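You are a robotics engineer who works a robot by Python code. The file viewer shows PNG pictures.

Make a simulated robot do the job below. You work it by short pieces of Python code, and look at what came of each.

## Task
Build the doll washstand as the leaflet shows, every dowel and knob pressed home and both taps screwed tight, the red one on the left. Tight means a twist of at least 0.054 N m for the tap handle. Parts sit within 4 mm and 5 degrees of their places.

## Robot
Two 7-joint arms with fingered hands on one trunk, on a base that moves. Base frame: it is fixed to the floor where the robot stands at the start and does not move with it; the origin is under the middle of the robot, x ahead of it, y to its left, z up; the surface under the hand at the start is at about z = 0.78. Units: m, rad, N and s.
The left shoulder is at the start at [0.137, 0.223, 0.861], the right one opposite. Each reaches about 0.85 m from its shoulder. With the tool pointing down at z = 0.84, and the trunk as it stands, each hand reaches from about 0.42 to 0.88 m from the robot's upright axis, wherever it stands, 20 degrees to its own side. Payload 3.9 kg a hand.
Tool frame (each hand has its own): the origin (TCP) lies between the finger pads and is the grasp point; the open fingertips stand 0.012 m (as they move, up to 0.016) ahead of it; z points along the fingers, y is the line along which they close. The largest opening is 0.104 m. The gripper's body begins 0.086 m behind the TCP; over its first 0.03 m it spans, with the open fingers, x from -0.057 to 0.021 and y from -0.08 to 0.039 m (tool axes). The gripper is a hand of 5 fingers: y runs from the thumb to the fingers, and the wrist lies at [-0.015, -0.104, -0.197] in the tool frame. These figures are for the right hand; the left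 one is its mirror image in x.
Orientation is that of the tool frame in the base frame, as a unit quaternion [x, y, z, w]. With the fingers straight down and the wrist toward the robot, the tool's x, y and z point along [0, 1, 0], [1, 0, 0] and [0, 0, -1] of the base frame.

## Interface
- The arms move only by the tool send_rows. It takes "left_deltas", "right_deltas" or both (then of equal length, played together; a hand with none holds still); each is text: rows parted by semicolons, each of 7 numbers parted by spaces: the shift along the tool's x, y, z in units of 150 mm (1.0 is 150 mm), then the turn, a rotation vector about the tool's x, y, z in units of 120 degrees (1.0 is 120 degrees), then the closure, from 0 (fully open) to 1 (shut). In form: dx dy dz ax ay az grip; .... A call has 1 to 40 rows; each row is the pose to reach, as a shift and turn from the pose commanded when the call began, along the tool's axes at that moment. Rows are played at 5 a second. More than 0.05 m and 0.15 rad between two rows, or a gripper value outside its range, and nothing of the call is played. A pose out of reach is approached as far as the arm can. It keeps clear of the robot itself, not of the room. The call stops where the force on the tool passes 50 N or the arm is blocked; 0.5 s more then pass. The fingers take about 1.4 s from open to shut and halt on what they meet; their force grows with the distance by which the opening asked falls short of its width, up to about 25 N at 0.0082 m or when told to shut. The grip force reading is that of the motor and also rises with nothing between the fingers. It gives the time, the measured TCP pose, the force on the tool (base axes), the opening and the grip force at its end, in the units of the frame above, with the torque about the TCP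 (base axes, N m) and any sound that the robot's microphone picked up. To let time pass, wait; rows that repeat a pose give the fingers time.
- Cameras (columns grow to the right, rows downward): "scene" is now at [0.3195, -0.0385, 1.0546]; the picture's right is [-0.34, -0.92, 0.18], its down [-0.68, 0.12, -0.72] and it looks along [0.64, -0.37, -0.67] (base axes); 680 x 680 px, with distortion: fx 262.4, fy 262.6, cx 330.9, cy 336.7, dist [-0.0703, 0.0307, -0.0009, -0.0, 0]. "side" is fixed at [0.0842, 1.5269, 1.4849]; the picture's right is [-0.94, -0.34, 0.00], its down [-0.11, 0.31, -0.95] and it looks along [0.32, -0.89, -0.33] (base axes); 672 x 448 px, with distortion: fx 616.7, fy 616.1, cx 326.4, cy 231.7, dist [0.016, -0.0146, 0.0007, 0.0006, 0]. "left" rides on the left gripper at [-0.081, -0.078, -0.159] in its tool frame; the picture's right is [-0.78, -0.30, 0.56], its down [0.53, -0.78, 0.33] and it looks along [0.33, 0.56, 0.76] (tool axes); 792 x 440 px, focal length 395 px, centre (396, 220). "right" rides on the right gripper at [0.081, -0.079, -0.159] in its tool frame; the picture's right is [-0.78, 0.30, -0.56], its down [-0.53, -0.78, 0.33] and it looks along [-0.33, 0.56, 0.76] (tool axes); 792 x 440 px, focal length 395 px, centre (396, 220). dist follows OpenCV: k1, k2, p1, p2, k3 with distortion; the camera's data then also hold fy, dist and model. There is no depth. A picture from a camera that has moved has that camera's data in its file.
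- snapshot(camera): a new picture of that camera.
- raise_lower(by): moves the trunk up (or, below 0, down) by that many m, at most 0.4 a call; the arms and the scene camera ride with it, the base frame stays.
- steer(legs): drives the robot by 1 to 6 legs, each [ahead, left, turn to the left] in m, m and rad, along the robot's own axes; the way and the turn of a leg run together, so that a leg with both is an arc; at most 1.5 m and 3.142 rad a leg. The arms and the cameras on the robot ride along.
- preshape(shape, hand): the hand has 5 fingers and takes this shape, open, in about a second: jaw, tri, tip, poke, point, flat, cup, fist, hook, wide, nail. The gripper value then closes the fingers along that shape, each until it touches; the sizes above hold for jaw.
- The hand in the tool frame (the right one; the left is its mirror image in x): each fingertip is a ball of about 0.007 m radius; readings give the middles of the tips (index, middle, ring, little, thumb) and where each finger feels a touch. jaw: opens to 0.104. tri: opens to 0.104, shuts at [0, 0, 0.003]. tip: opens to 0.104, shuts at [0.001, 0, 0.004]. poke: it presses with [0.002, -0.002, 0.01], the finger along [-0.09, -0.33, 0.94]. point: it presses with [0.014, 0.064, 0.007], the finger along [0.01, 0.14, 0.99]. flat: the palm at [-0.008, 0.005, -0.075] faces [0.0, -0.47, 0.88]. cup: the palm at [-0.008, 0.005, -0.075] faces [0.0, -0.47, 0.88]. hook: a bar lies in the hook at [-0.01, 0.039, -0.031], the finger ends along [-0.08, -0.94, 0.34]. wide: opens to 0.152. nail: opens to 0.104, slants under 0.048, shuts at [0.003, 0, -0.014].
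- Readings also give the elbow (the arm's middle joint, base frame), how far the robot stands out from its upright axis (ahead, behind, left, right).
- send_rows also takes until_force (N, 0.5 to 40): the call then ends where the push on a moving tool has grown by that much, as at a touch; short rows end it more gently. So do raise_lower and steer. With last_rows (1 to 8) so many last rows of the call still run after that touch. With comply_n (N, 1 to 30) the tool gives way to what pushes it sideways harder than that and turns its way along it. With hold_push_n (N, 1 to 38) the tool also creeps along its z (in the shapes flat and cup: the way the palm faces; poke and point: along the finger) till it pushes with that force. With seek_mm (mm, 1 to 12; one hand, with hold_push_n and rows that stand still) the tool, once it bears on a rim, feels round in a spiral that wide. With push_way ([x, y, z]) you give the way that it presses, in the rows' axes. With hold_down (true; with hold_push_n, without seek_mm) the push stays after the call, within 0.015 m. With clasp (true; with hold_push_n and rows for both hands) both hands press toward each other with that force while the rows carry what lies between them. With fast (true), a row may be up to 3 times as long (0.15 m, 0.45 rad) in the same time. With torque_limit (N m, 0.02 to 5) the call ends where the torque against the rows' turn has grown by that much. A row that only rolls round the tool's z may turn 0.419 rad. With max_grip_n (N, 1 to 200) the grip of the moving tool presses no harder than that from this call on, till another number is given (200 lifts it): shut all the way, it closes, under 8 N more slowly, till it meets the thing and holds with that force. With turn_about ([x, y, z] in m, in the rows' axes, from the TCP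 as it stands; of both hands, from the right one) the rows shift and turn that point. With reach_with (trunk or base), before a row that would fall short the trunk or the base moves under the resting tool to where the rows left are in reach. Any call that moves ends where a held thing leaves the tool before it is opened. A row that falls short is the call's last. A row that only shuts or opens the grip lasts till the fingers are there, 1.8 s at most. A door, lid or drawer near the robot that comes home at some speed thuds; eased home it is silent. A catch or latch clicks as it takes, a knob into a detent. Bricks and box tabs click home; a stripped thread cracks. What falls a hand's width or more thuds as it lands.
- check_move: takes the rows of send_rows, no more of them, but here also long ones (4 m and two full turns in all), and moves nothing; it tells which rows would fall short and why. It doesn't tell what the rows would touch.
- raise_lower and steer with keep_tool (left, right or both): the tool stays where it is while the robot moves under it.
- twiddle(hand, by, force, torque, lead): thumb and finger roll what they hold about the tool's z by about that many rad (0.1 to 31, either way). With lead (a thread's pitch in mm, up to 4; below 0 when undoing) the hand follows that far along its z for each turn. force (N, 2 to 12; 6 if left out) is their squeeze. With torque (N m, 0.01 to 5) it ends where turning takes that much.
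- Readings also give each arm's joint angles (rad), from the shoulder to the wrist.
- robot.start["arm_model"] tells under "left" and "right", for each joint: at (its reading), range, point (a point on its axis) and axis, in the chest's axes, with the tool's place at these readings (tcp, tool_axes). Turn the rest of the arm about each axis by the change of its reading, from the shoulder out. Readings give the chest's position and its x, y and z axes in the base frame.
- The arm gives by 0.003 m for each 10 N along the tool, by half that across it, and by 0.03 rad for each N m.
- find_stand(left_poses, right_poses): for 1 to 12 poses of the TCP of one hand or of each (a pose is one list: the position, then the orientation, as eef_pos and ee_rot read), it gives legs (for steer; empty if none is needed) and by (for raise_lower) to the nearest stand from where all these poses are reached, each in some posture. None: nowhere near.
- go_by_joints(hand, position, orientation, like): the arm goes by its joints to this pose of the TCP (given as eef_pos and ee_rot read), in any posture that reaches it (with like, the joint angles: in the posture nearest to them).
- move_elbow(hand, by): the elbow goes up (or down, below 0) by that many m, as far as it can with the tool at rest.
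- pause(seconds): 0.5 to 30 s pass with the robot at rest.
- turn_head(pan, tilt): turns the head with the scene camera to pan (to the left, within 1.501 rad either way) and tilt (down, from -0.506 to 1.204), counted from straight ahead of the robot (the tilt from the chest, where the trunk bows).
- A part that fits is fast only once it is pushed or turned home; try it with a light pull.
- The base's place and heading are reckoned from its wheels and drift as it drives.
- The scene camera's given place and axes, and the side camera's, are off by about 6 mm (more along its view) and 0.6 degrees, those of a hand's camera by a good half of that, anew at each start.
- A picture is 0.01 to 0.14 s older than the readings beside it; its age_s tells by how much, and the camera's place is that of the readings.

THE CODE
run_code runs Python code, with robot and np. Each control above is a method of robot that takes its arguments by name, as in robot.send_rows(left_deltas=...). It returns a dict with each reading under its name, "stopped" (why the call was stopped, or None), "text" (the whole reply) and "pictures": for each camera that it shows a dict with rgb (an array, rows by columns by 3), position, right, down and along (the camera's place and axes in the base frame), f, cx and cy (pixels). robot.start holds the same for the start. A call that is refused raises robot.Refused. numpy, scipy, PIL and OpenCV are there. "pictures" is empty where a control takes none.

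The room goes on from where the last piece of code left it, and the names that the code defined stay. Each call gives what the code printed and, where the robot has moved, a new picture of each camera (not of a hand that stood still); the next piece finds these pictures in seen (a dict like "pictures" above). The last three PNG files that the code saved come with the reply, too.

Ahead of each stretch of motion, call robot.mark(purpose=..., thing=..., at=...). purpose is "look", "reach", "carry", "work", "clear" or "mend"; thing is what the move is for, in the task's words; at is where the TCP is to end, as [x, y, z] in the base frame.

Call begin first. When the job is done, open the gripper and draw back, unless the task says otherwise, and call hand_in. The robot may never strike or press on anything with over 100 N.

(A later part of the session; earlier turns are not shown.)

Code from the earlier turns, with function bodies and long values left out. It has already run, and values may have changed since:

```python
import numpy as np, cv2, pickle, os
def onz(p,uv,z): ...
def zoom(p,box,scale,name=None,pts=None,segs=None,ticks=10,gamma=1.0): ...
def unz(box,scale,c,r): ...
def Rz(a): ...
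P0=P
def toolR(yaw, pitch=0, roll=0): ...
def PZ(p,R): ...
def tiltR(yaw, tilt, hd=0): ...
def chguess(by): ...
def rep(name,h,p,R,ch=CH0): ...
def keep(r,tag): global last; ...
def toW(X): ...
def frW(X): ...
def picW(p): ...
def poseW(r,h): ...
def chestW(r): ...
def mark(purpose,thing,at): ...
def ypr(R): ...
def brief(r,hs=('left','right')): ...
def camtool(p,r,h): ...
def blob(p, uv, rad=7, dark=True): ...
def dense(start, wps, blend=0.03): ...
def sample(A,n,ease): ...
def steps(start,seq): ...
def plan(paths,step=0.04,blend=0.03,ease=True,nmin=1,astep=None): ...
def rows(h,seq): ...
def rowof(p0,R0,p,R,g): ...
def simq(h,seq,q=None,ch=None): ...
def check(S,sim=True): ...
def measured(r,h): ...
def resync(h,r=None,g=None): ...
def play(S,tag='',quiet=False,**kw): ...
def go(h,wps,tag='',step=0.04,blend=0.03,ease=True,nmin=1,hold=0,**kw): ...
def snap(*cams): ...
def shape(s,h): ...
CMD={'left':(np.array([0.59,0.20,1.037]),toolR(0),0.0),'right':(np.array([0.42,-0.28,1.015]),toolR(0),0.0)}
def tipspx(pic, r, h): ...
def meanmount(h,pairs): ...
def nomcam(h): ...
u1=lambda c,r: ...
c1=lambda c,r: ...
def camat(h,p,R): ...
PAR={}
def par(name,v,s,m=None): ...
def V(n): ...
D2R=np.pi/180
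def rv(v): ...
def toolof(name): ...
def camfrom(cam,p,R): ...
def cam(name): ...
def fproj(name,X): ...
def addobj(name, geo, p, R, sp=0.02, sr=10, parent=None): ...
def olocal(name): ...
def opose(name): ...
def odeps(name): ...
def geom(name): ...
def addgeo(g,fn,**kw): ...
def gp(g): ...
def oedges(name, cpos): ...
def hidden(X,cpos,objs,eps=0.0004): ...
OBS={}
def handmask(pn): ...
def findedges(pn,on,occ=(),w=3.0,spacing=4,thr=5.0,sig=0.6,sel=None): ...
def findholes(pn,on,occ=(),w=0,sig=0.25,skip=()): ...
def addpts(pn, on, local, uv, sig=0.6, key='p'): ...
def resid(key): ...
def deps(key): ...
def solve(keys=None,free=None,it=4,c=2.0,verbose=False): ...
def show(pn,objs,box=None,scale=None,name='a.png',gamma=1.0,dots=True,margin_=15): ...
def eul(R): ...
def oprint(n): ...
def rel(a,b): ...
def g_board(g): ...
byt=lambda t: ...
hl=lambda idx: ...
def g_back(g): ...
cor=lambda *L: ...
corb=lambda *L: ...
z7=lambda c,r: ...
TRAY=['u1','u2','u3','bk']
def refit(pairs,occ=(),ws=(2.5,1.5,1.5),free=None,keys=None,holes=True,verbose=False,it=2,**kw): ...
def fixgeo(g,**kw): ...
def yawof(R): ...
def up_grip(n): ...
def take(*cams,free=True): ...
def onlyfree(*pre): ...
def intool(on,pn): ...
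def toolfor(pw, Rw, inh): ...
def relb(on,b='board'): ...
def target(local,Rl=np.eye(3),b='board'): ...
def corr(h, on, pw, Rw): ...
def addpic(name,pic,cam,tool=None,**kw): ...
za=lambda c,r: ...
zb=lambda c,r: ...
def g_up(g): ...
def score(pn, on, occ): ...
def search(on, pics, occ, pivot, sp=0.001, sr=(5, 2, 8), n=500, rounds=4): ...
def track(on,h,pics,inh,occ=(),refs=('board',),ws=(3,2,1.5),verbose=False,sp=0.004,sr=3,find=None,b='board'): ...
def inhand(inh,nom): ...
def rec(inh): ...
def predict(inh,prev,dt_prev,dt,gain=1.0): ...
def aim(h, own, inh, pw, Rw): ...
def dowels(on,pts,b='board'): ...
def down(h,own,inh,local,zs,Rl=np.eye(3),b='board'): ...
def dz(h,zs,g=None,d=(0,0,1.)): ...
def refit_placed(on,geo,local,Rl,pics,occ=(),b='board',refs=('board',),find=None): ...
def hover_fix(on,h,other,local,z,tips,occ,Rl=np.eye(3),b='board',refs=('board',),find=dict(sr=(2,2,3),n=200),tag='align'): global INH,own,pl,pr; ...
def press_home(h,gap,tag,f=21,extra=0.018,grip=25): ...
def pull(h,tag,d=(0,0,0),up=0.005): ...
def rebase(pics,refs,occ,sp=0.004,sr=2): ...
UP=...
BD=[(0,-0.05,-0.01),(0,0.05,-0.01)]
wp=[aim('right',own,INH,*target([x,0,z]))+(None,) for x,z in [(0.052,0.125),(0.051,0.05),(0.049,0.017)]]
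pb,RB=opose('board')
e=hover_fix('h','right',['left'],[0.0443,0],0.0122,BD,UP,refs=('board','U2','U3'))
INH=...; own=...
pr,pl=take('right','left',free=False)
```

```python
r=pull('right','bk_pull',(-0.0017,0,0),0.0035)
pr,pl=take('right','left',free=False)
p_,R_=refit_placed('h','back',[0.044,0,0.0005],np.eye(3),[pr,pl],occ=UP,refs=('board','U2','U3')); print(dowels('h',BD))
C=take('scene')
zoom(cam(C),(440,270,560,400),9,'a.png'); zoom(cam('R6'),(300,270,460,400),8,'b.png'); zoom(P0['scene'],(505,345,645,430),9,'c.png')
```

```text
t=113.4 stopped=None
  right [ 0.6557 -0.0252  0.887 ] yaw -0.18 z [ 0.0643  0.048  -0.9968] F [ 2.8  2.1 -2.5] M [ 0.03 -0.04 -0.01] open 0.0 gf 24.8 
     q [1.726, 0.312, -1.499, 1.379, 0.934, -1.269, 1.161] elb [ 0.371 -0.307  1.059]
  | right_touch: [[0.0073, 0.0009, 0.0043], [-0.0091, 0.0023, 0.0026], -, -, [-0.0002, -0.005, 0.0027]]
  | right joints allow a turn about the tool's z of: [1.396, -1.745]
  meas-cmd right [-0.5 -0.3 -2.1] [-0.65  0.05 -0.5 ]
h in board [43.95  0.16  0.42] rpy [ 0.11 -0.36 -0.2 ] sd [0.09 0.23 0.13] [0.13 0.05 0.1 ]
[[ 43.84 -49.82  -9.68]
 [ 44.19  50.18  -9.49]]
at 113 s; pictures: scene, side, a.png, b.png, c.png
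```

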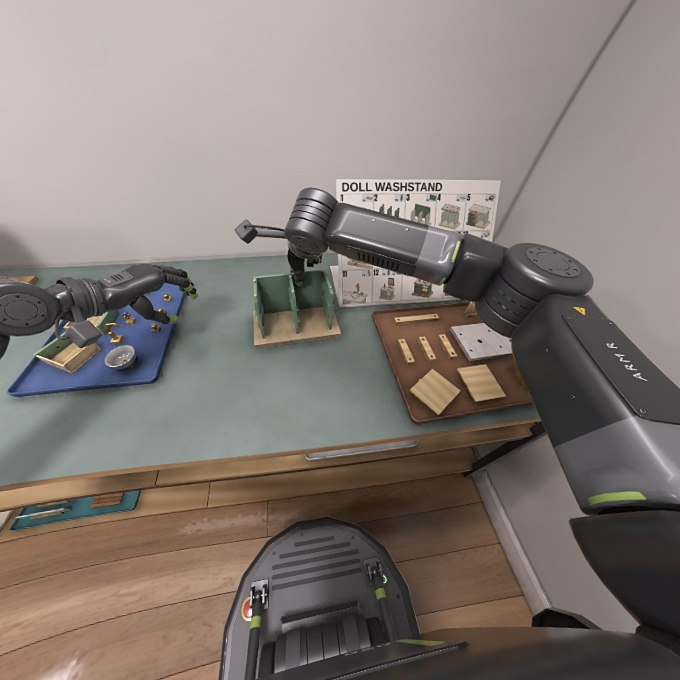

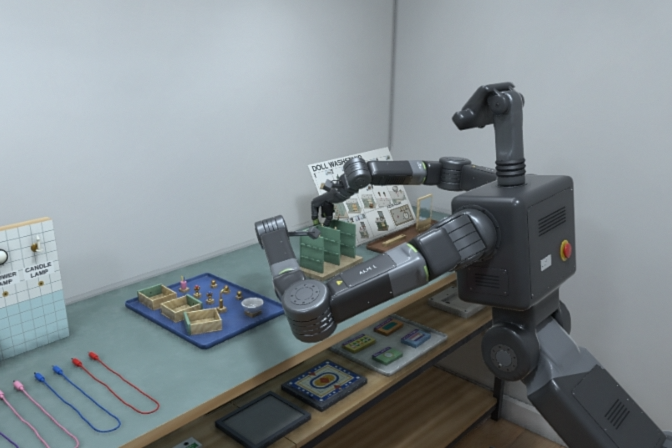

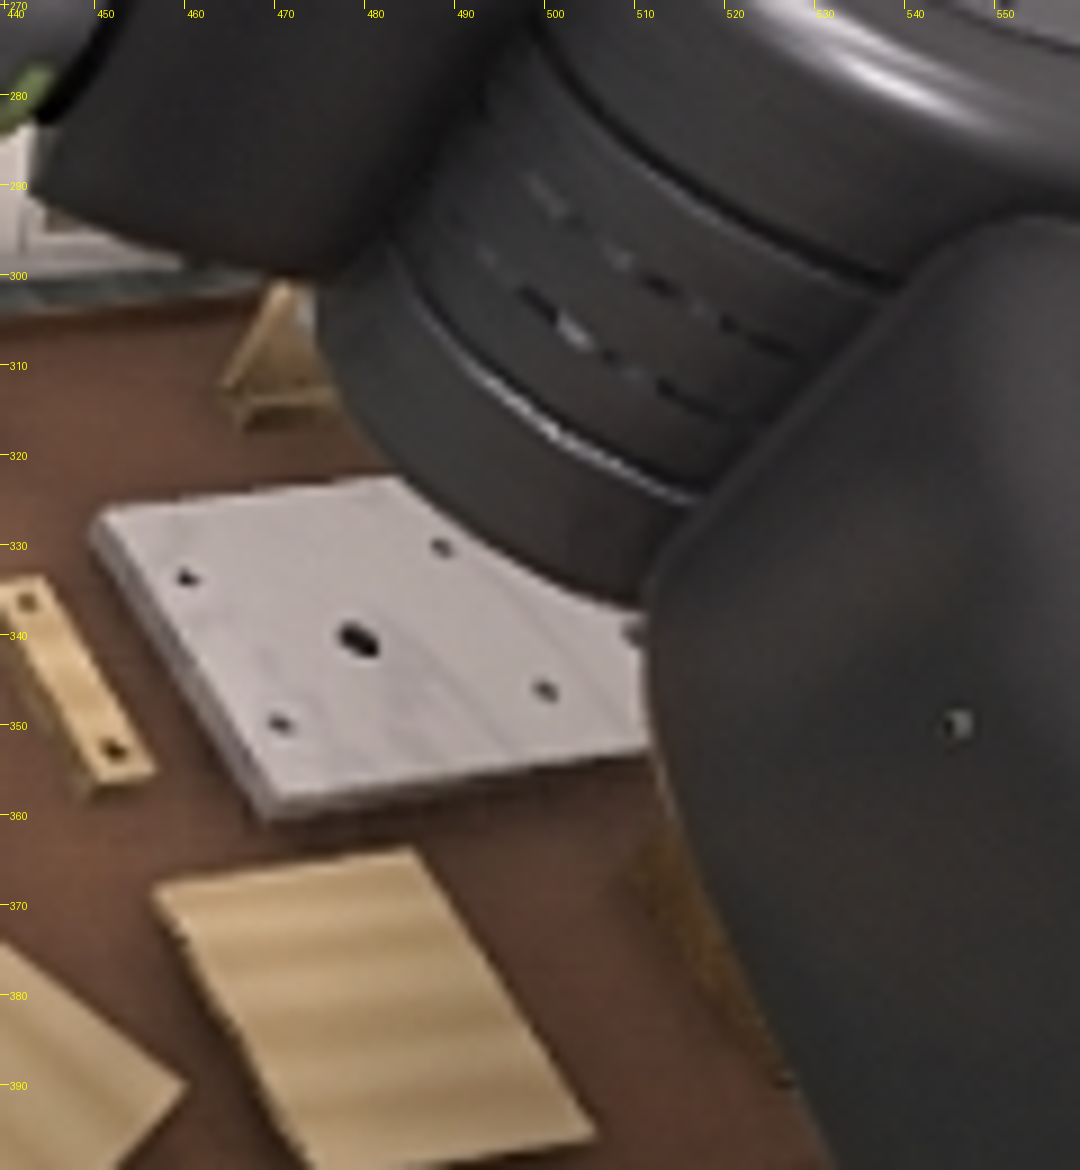

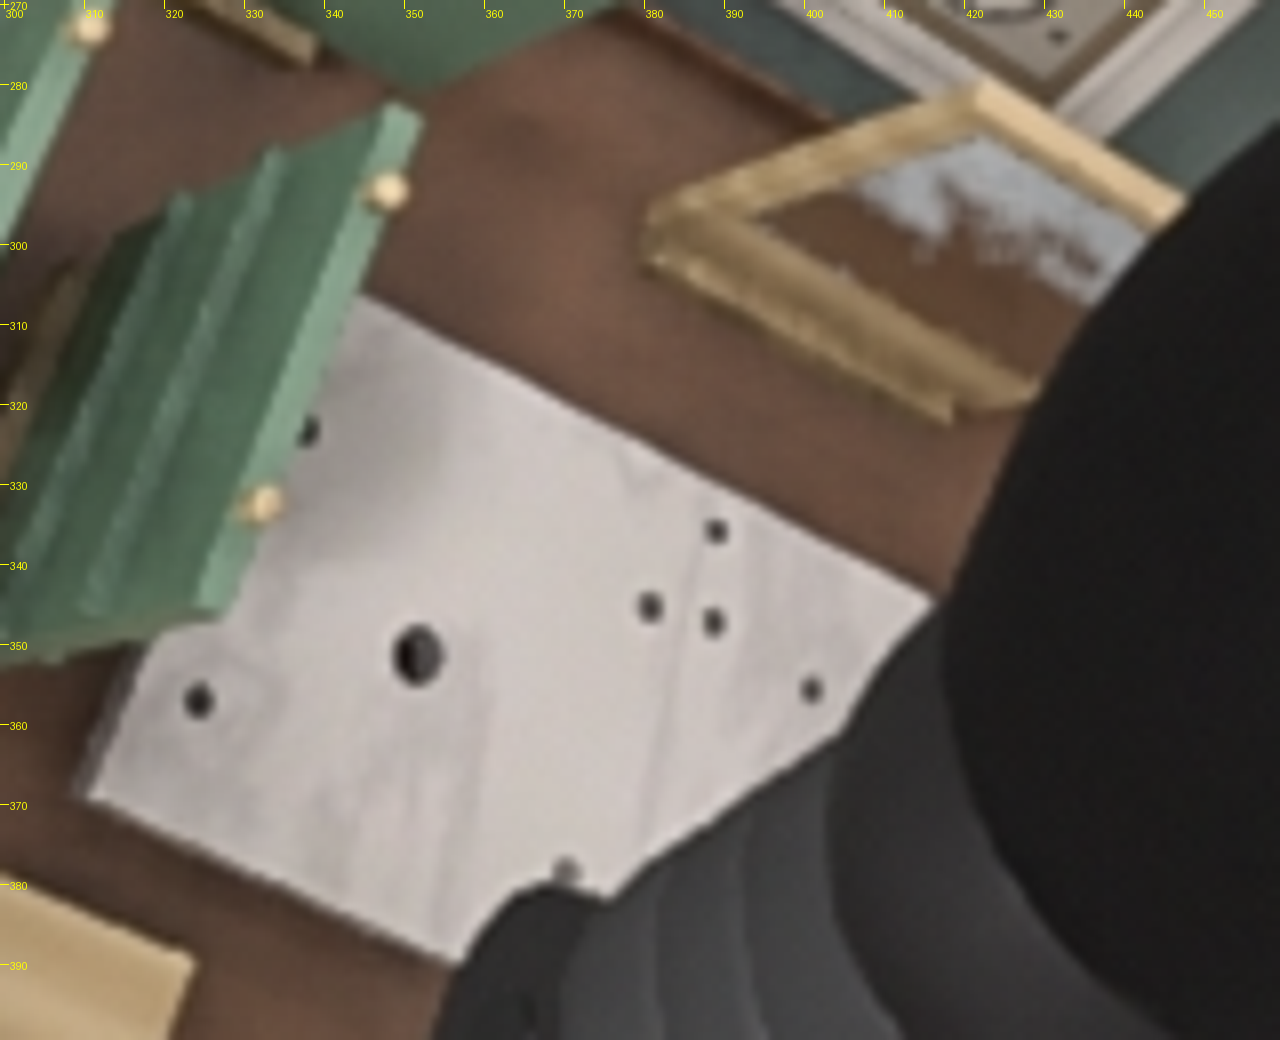

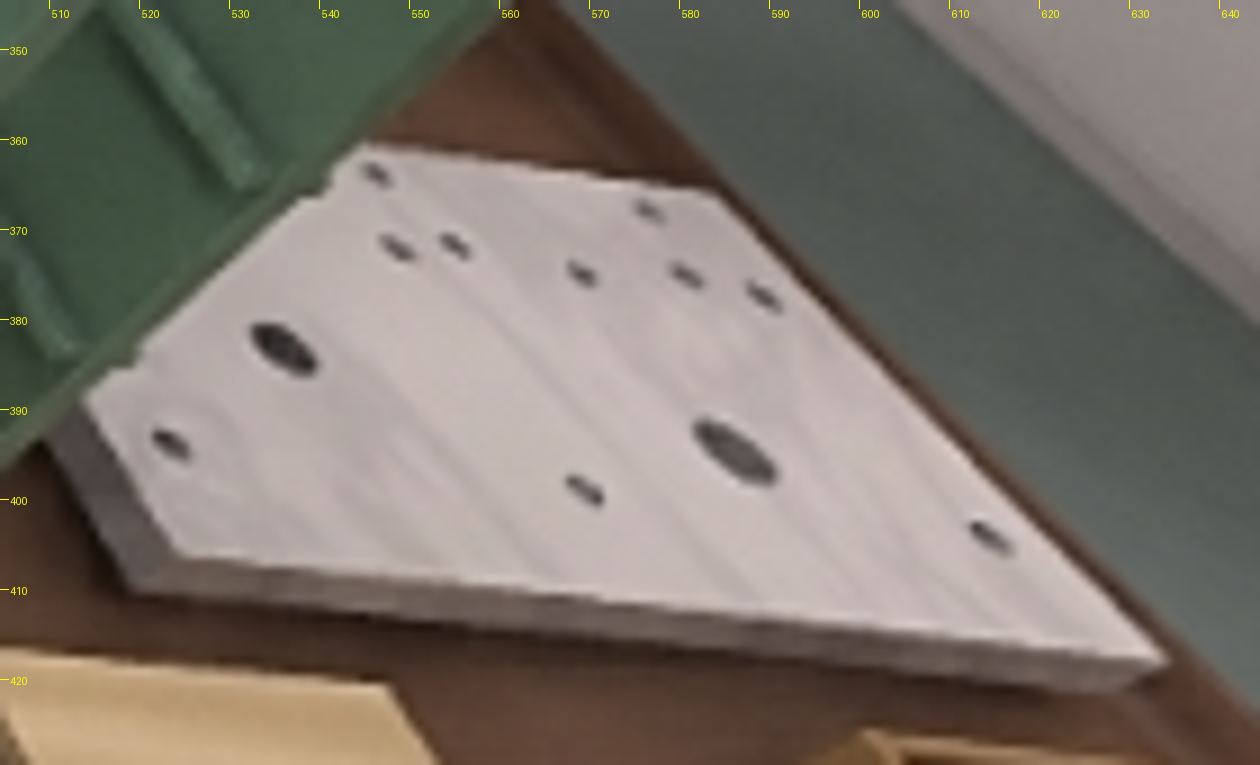

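```python
addobj('BK','back',[0.044,0,0.0004],np.eye(3),0.0005,0.7,parent='board')
addpic('C0',picW(P0['scene']),'scene',sp=0.004,sr=0.6)
c0=lambda c,r: unz((505,345),9,c,r); C0=cam('C0')
px={'LF':(171,444),'MF':(586,490),'RF':(990,537),'MB':(398,249),'RB':(764,297),'cup':(284,349),'bas':(735,452),'tl':(455,245),'sp':(582,274),'tr':(686,275),'ml':(376,174),'mr':(648,210)}
uv0={k:blob(C0,c0(*v),7 if k in('cup','bas') else 3.6) for k,v in px.items()}
for k,v in {'cLF':(183,552),'cRF':(1172,660),'cRB':(718,190)}.items(): uv0[k]=c0(*v)
n0={k:onz(C0,v,0.80)[:2] for k,v in uv0.items()}
Hm,_=cv2.findHomography(np.array([n0[k] for k in ('LF','MF','RF','MB','RB')]),np.array([(-25,78),(-25,0),(-25,-78),(25,0),(25,-78.)]))
for k,v in n0.items(): q=Hm@np.r_[v,1]; print(k,np.round(q[:2]/q[2],1),v)
```

```text
LF [-25.  78.] [ 0.4665 -0.4007]
MF [-25.   0.] [ 0.4676 -0.4792]
RF [-25. -78.] [ 0.4687 -0.5572]
MB [25. -0.] [ 0.518  -0.4784]
RB [ 25. -78.] [ 0.5189 -0.5569]
cup [-2.  41.9] [ 0.4902 -0.4366]
bas [-13.2 -39. ] [ 0.48   -0.5181]
tl [ 27.8 -14. ] [ 0.521  -0.4924]
sp [ 24.5 -38.5] [ 0.5179 -0.5172]
tr [ 27.8 -63.8] [ 0.5216 -0.5426]
ml [ 52.5 -15.6] [ 0.5461 -0.4937]
mr [ 55.5 -79.3] [ 0.5499 -0.558 ]
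cLF [-45.4  88.6] [ 0.4459 -0.3905]
cRF [-45.6 -91.3] [ 0.4484 -0.5706]
cRB [ 52.5 -91.5] [ 0.5469 -0.5703]
at 113 s; pictures: none, as the robot has not moved
```

```python
def g_top(g):
    hs=[((x*0.025,y*0.078,0),0.0028) for y in (1,0,-1) for x in (-1,1)]
    hs+=[((g['cx'],g['cy'],0),0.0055),((g['bx'],g['by'],0),0.006),((g['tx'],g['by']+g['ty'],0),0.0025),((g['sx'],g['by'],0),0.0025),((g['tx'],g['by']-g['ty'],0),0.0025),((g['mx'],g['by']+g['my'],0),0.0025),((g['mx'],g['by']-g['my'],0),0.0025)]
    return dict(boxes=[((-g['df'],-g['w']/2,-g['t']),(g['db'],g['w']/2,0))],holes=hs)
addgeo('top',g_top,df=(45,2),db=(53,2),w=(180,2),t=(10,2),cx=(-2,2),cy=(42,2),bx=(-13,2),by=(-39,1),tx=(28,2),ty=(25,1),sx=(24.5,2),mx=(45,3),my=(30,3))
addobj('tp','top',[0.493,-0.479,0.80],Rz(0.8),[0.01,0.01,0.01],[0.3,0.3,3])
ht=lambda idx:(lambda g:[g_top(g)['holes'][i][0] for i in idx])
addpts('C0','tp',ht([0,2,4,3,5,6,7,8,9,10,11,12]),[c0(*px[k]) for k in ('LF','MF','RF','MB','RB','cup','bas','tl','sp','tr','ml','mr')],0.5)
r6=lambda c,r: unz((300,270),8,c,r)
addpts('R6','tp',ht([0,6,3,8,9,11]),[r6(199,701),r6(418,656),r6(650,606),r6(714,622),r6(811,690),r6(716,531)],0.4)
cc=lambda c,r: unz((440,270),9,c,r)
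addpts(C,'tp',ht([0,1,2,3,6]),[cc(280,724),cc(187,579),cc(546,691),cc(441,548),cc(359,640)],0.4)
refit([(C,'board')],occ=UP+['BK'],ws=(3,2,1.5),free=['pic:'+C])
solve([k for k in OBS if k[1]=='tp' or k[0] in (C,'R6')],['obj:tp','geo:top','pic:C0','pic:'+C],it=6,c=5,verbose=True)
for n in ('u1','u2','u3','bk'): pass
refit([('C0',n) for n in TRAY]+[('C0','tp'),('R6','tp'),('R1','tp')],occ=TRAY+['tp'],ws=(2.5,1.5,1.5),free=['obj:tp','geo:top','pic:C0'],keys=[k for k in OBS if k[1]=='tp']+[('C0',n,'e') for n in TRAY]+[(p,'tp',k) for p in ('C0','R6','R1') for k in 'eh'],holes=True,verbose=True)
print(gp('top')); oprint('tp')
show('C0',['tp'],name='a.png'); show('R6',['tp'],name='b.png')
```

```text
('R6', 'u1', 'e') 108 med 0.19 px, >1px: 2
('R6', 'u2', 'e') 92 med 0.13 px, >1px: 6
('R6', 'u3', 'e') 100 med 0.11 px, >1px: 4
('R6', 'bk', 'e') 99 med 0.13 px, >1px: 6
('R6', 'board_1', 'p') 14 med 0.08 px, >1px: 0
('R6', 'board_1', 'e') 59 med 0.07 px, >1px: 0
('R6', 'board_1', 'h') 14 med 0.08 px, >1px: 0
('C0', 'tp', 'p') 24 med 0.04 px, >1px: 0
('R6', 'tp', 'p') 12 med 0.04 px, >1px: 0
('C76', 'tp', 'p') 10 med 0.06 px, >1px: 0
('C76', 'board', 'e') 53 med 0.15 px, >1px: 4
('C0', 'tp', 'p') 24 med 0.11 px, >1px: 0
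('R6', 'tp', 'p') 12 med 0.06 px, >1px: 0
('C76', 'tp', 'p') 10 med 0.06 px, >1px: 0
('C0', 'u1', 'e') 112 med 0.18 px, >1px: 2
('C0', 'u2', 'e') 95 med 0.13 px, >1px: 6
('C0', 'u3', 'e') 92 med 0.21 px, >1px: 6
('C0', 'bk', 'e') 19 med 0.24 px, >1px: 0
('C0', 'tp', 'e') 73 med 0.12 px, >1px: 0
('C0', 'tp', 'h') 14 med 0.05 px, >1px: 0
('R6', 'tp', 'e') 27 med 0.09 px, >1px: 0
('R6', 'tp', 'h') 12 med 0.08 px, >1px: 0
('R1', 'tp', 'e') 38 med 0.12 px, >1px: 6
('R1', 'tp', 'h') 2 med 0.08 px, >1px: 0
('C0', 'tp', 'p') 24 med 0.07 px, >1px: 0
('R6', 'tp', 'p') 12 med 0.04 px, >1px: 0
('C76', 'tp', 'p') 10 med 0.09 px, >1px: 0
('C0', 'u1', 'e') 112 med 0.19 px, >1px: 1
('C0', 'u2', 'e') 94 med 0.15 px, >1px: 7
('C0', 'u3', 'e') 90 med 0.16 px, >1px: 5
('C0', 'bk', 'e') 19 med 0.28 px, >1px: 0
('C0', 'tp', 'e') 72 med 0.11 px, >1px: 0
('C0', 'tp', 'h') 14 med 0.04 px, >1px: 0
('R6', 'tp', 'e') 28 med 0.08 px, >1px: 0
('R6', 'tp', 'h') 12 med 0.04 px, >1px: 0
('R1', 'tp', 'e') 37 med 0.12 px, >1px: 3
('R1', 'tp', 'h') 2 med 0.07 px, >1px: 0
{'df': 46.22, 'db': 52.29, 'w': 180.35, 't': 9.61, 'cx': -1.98, 'cy': 41.98, 'bx': -13.19, 'by': -39.03, 'tx': 27.96, 'ty': 24.96, 'sx': 24.81, 'mx': 44.04, 'my': 30.1}
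tp [ 493.  -476.8  800.5] rpy [-0.14  0.04  1.13] sd [0.2  0.28 0.4 ] [0.13 0.2  0.1 ]
a.png box (473, 338, 649, 436) scale 7.386
b.png box (292, 287, 445, 431) scale 6.944
at 113 s; pictures: a.png, b.png
```

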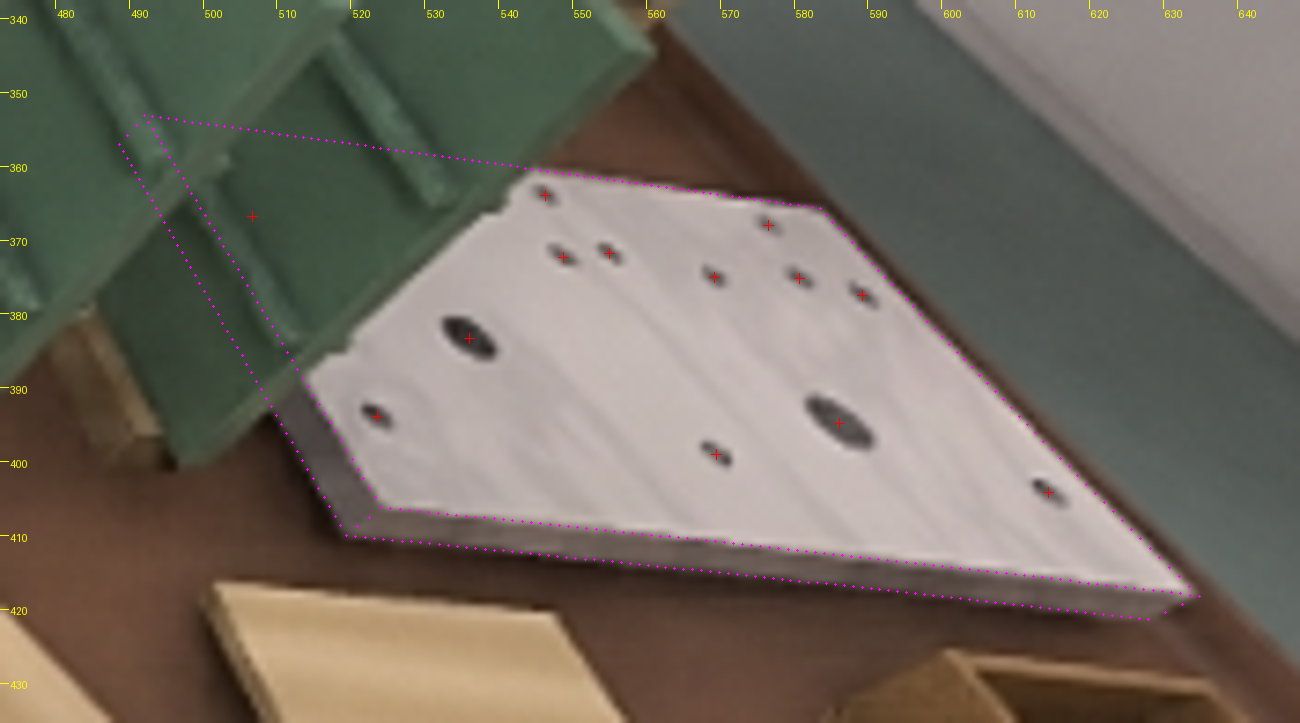

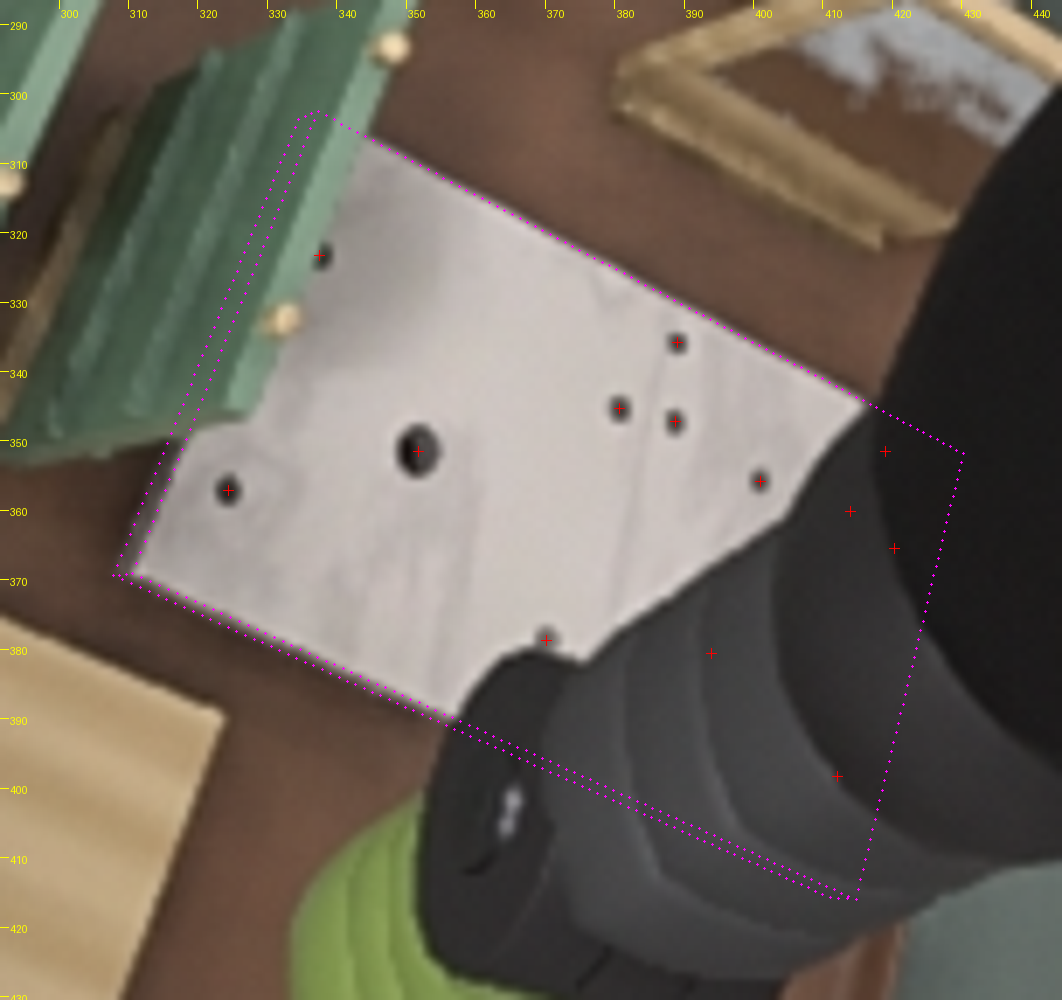

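```python
p,R,g=CMD['right']
mark('clear','back panel',p+[0,0,0.04])
r=play({'right':[(p+[0,0,-0.002],R,1.0),(p+[0,0,-0.002],R,0.8)]},'bk_open',quiet=True)
def B(x,y,z): 
    pb,RB=opose('board'); return pb+RB@np.array([x,y,z])
yb=yawof(opose('board')[1]); Rn=toolR(yb)
mark('mend','left upright',B(-0.002,0.058,0.11))
S=plan({'right':[(p+[0,0,0.046],R,0.8),(B(0.0,0.042,0.137),Rn,0.9),(B(-0.002,0.05,0.11),Rn,0.9)]},step=0.025,blend=0.01)
r=play(S,'nudge_in'); print(r['right_fingertips'])
pr,pl=take('right','left')
ALL=UP+['BK']
def fitstand(pics,objs=('U1','U2','U3','BK'),occ=None,reb=True):
    occ=occ or ALL
    if reb: rebase(pics,['board'],occ)
    for n in objs: PAR['obj:'+n]['s'][:3]=0.0003; PAR['obj:'+n]['s'][3:]=np.array([1.5,0.2,0.2] if n!='BK' else [0.2,1.5,0.2])*D2R
    refit([(p,o) for p in pics for o in list(objs)+['board']],occ=occ,ws=(3,2,1.5),free=['obj:'+n for n in objs]+['pic:'+p for p in pics])
    for n in objs: p_,R_=rel(n,'board'); print(n,np.round(p_*1000,2),eul(R_),'top',np.round((p_+R_@[0,0,0.113])*1000,2))
fitstand([pr,pl])
tp,tR=toolof(pr); pb,RB=opose('board'); print('index',RB.T@(tp+tR@np.array(r['right_fingertips'][0])-pb))
show(pr,ALL+['board'],name='a.png'); show(pl,ALL+['board'],name='b.png')
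```

```text
t=117.3 stopped=None
  right [0.6035 0.0385 0.9013] yaw 2.80 z [-0.0016 -0.0061 -1.    ] F [ 0.3 -0.3  0.1] M [ 0.01 -0.03  0.03] open 0.0104 gf 0.0 
     q [1.763, 0.166, -1.487, 1.395, 0.991, -1.422, 1.196] elb [ 0.381 -0.258  1.074]
  | right joints allow a turn about the tool's z of: [1.222, -1.92]
  meas-cmd right [-1.8 -0.3 -1.7] [-0.35  0.09 -0.5 ]
[[0.0082, 0.0123, 0.0046], [-0.0087, 0.0124, 0.0039], [-0.0247, -0.007, -0.0552], [-0.0365, -0.0081, -0.0616], [0.0, -0.0123, 0.0035]]
board [609.8 -10.9 793.1] rpy [0.01 0.   3.24] sd [0.72 0.6  0.44] [0.03 0.03 0.13]
U1 [  0.24 -77.91   0.3 ] [ 0.07  0.07 -0.1 ] top [  0.37 -78.04 113.3 ]
U2 [ 0.16 -0.    0.52] [ 0.03  0.18 -0.12] top [  0.51  -0.06 113.52]
U3 [-0.05 77.92  0.13] [ 0.7  -0.07 -0.04] top [ -0.19  76.53 113.12]
BK [44.01  0.1   0.33] [ 0.12 -0.19 -0.13] top [ 43.64  -0.13 113.33]
index [0.0104 0.0572 0.104 ]
a.png box (180, 171, 590, 440) scale 3.171
b.png box (438, 0, 747, 255) scale 3.922
at 117 s; pictures: scene, right, side, a.png, b.png
```

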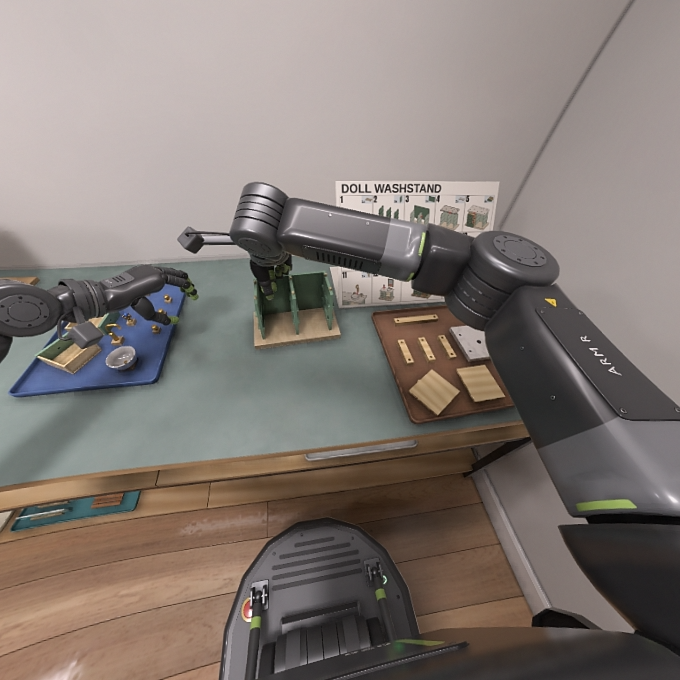

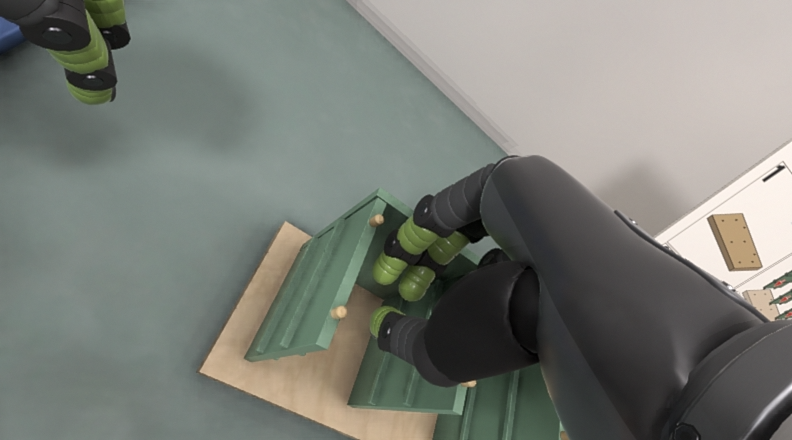

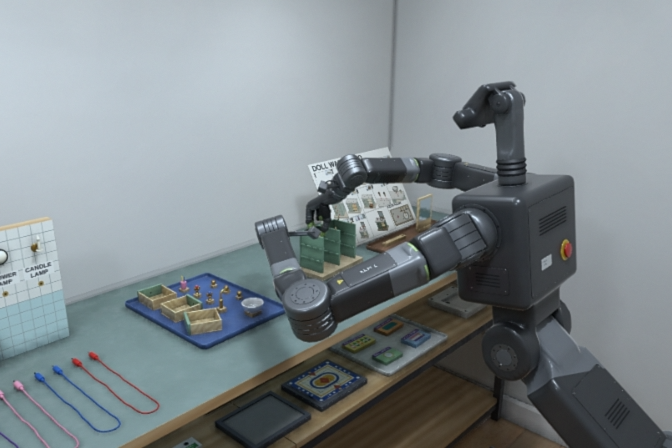

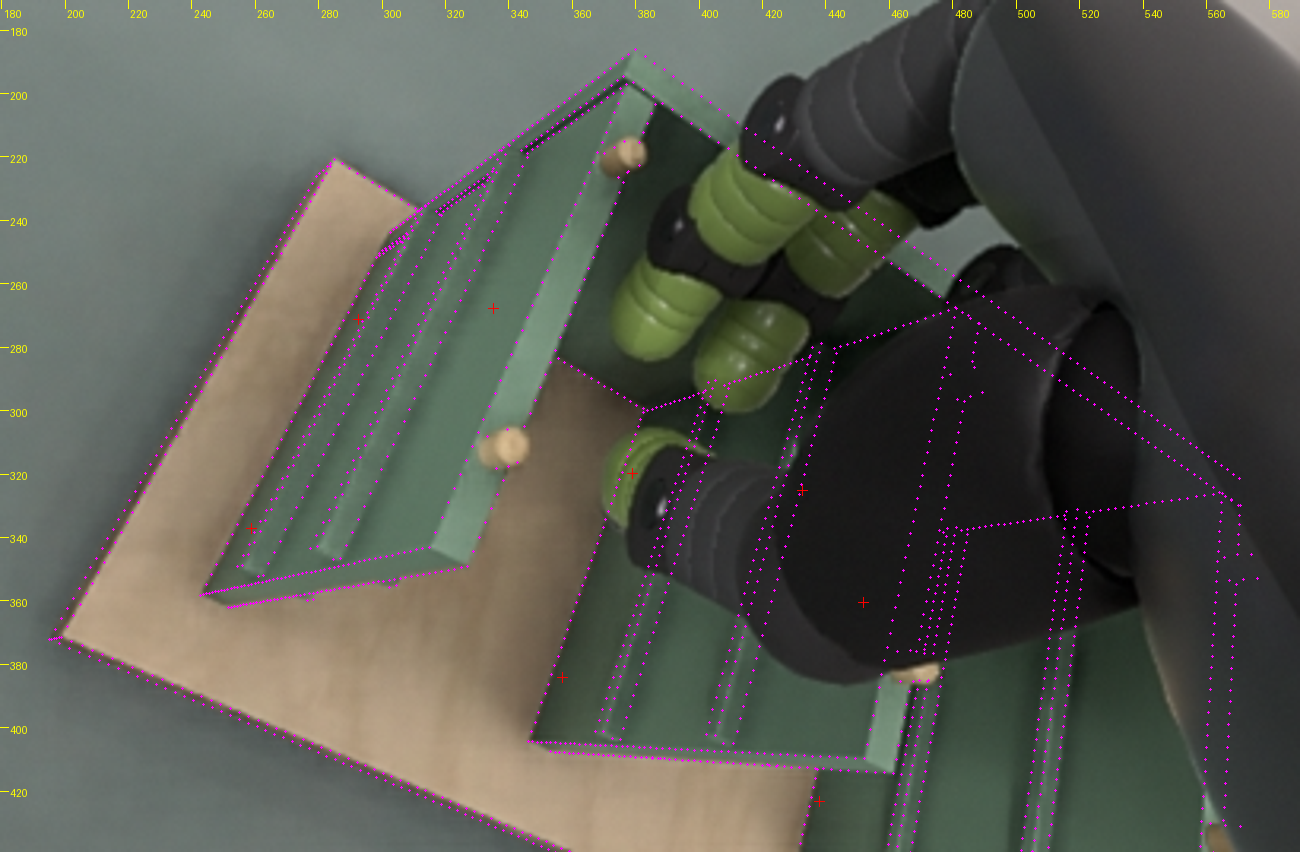

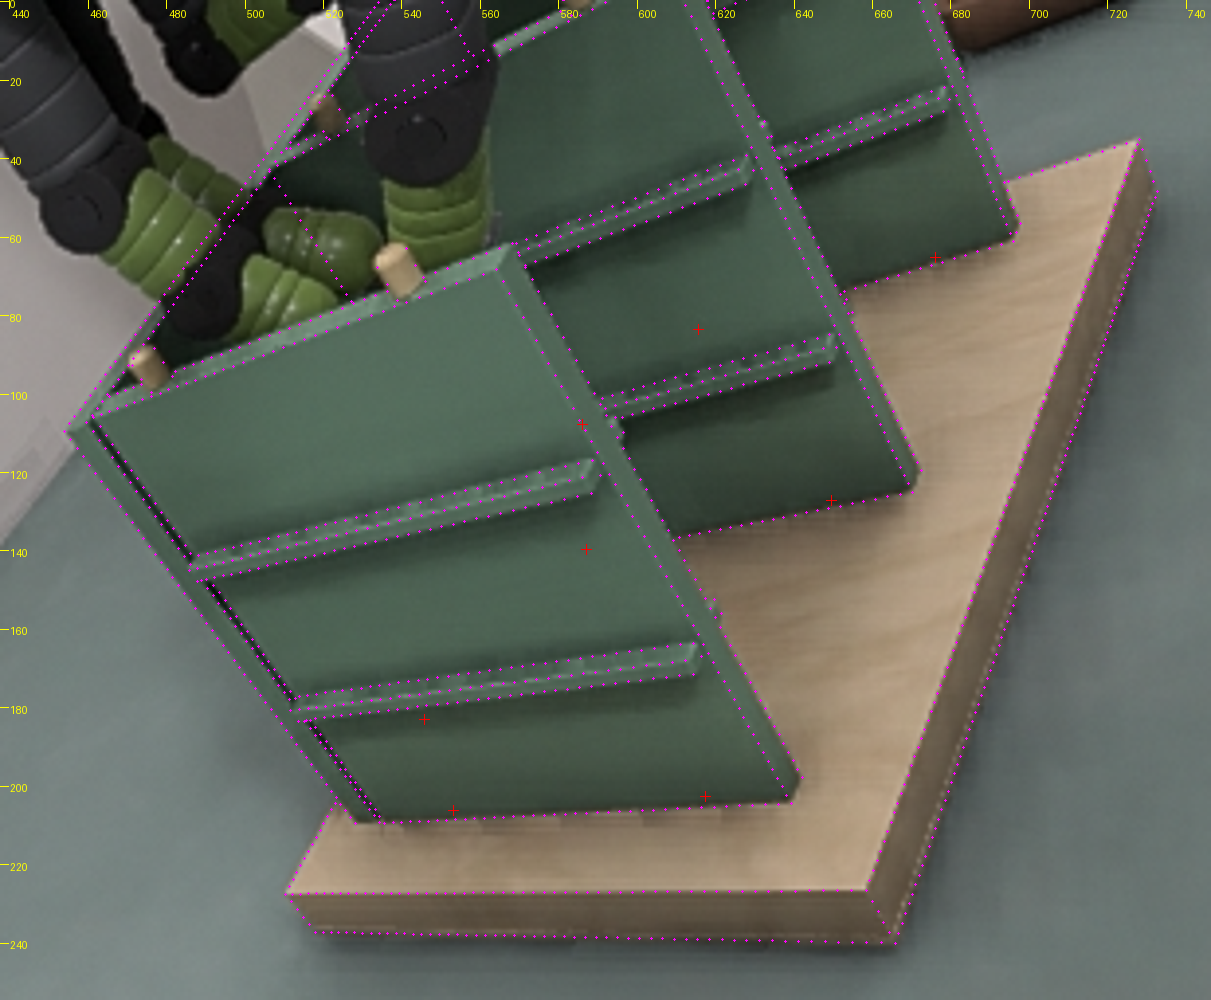

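```python
RB=opose('board')[1]; p,R,g=CMD['right']
r=play({'right':[(p+RB@np.array([0,y,0]),R,g) for y in (0.006,0.0095,0.0112)]},'nudge')
pr,pl=take('right','left'); fitstand([pr,pl],('U3',),reb=False)
```

```text
t=118.2 stopped=None
  right [0.6045 0.0474 0.9013] yaw 2.80 z [-0.0016 -0.0061 -1.    ] F [-0.6  0.1 -0.1] M [0.   0.   0.03] open 0.0105 gf 0.2 
     q [1.763, 0.138, -1.485, 1.37, 0.988, -1.426, 1.199] elb [ 0.379 -0.249  1.074]
  | right joints allow a turn about the tool's z of: [1.222, -1.745]
  meas-cmd right [-0.2 -2.5 -1.8] [-0.35  0.09 -0.5 ]
U3 [-0.12 77.93  0.03] [ 0.02  0.06 -0.15] top [  0.    77.9  113.03]
at 118 s; pictures: scene, right, side
```

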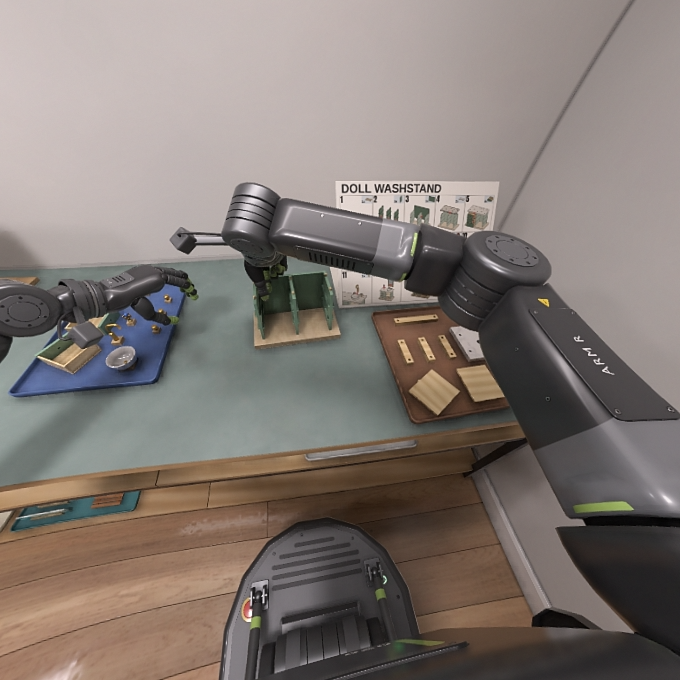

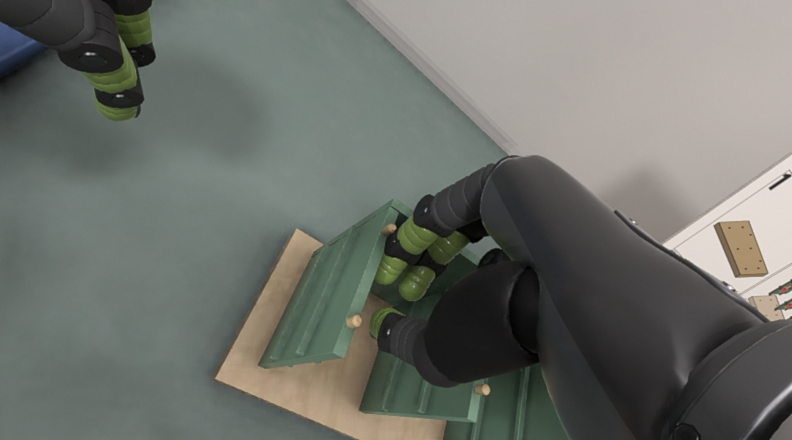

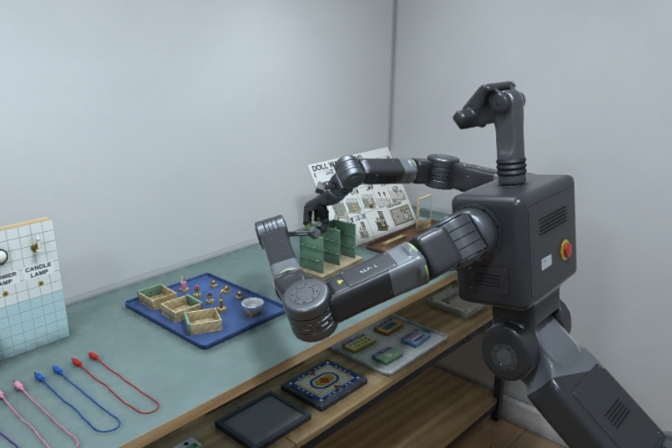

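```python
zoom(cam('C0'),(410,390,680,505),5,'a.png'); zoom(cam('C7'),(400,265,580,425),7,'b.png'); zoom(cam('C6'),(510,420,680,640),5.5,'c.png')
```

```text
at 118 s; pictures: a.png, b.png, c.png
```

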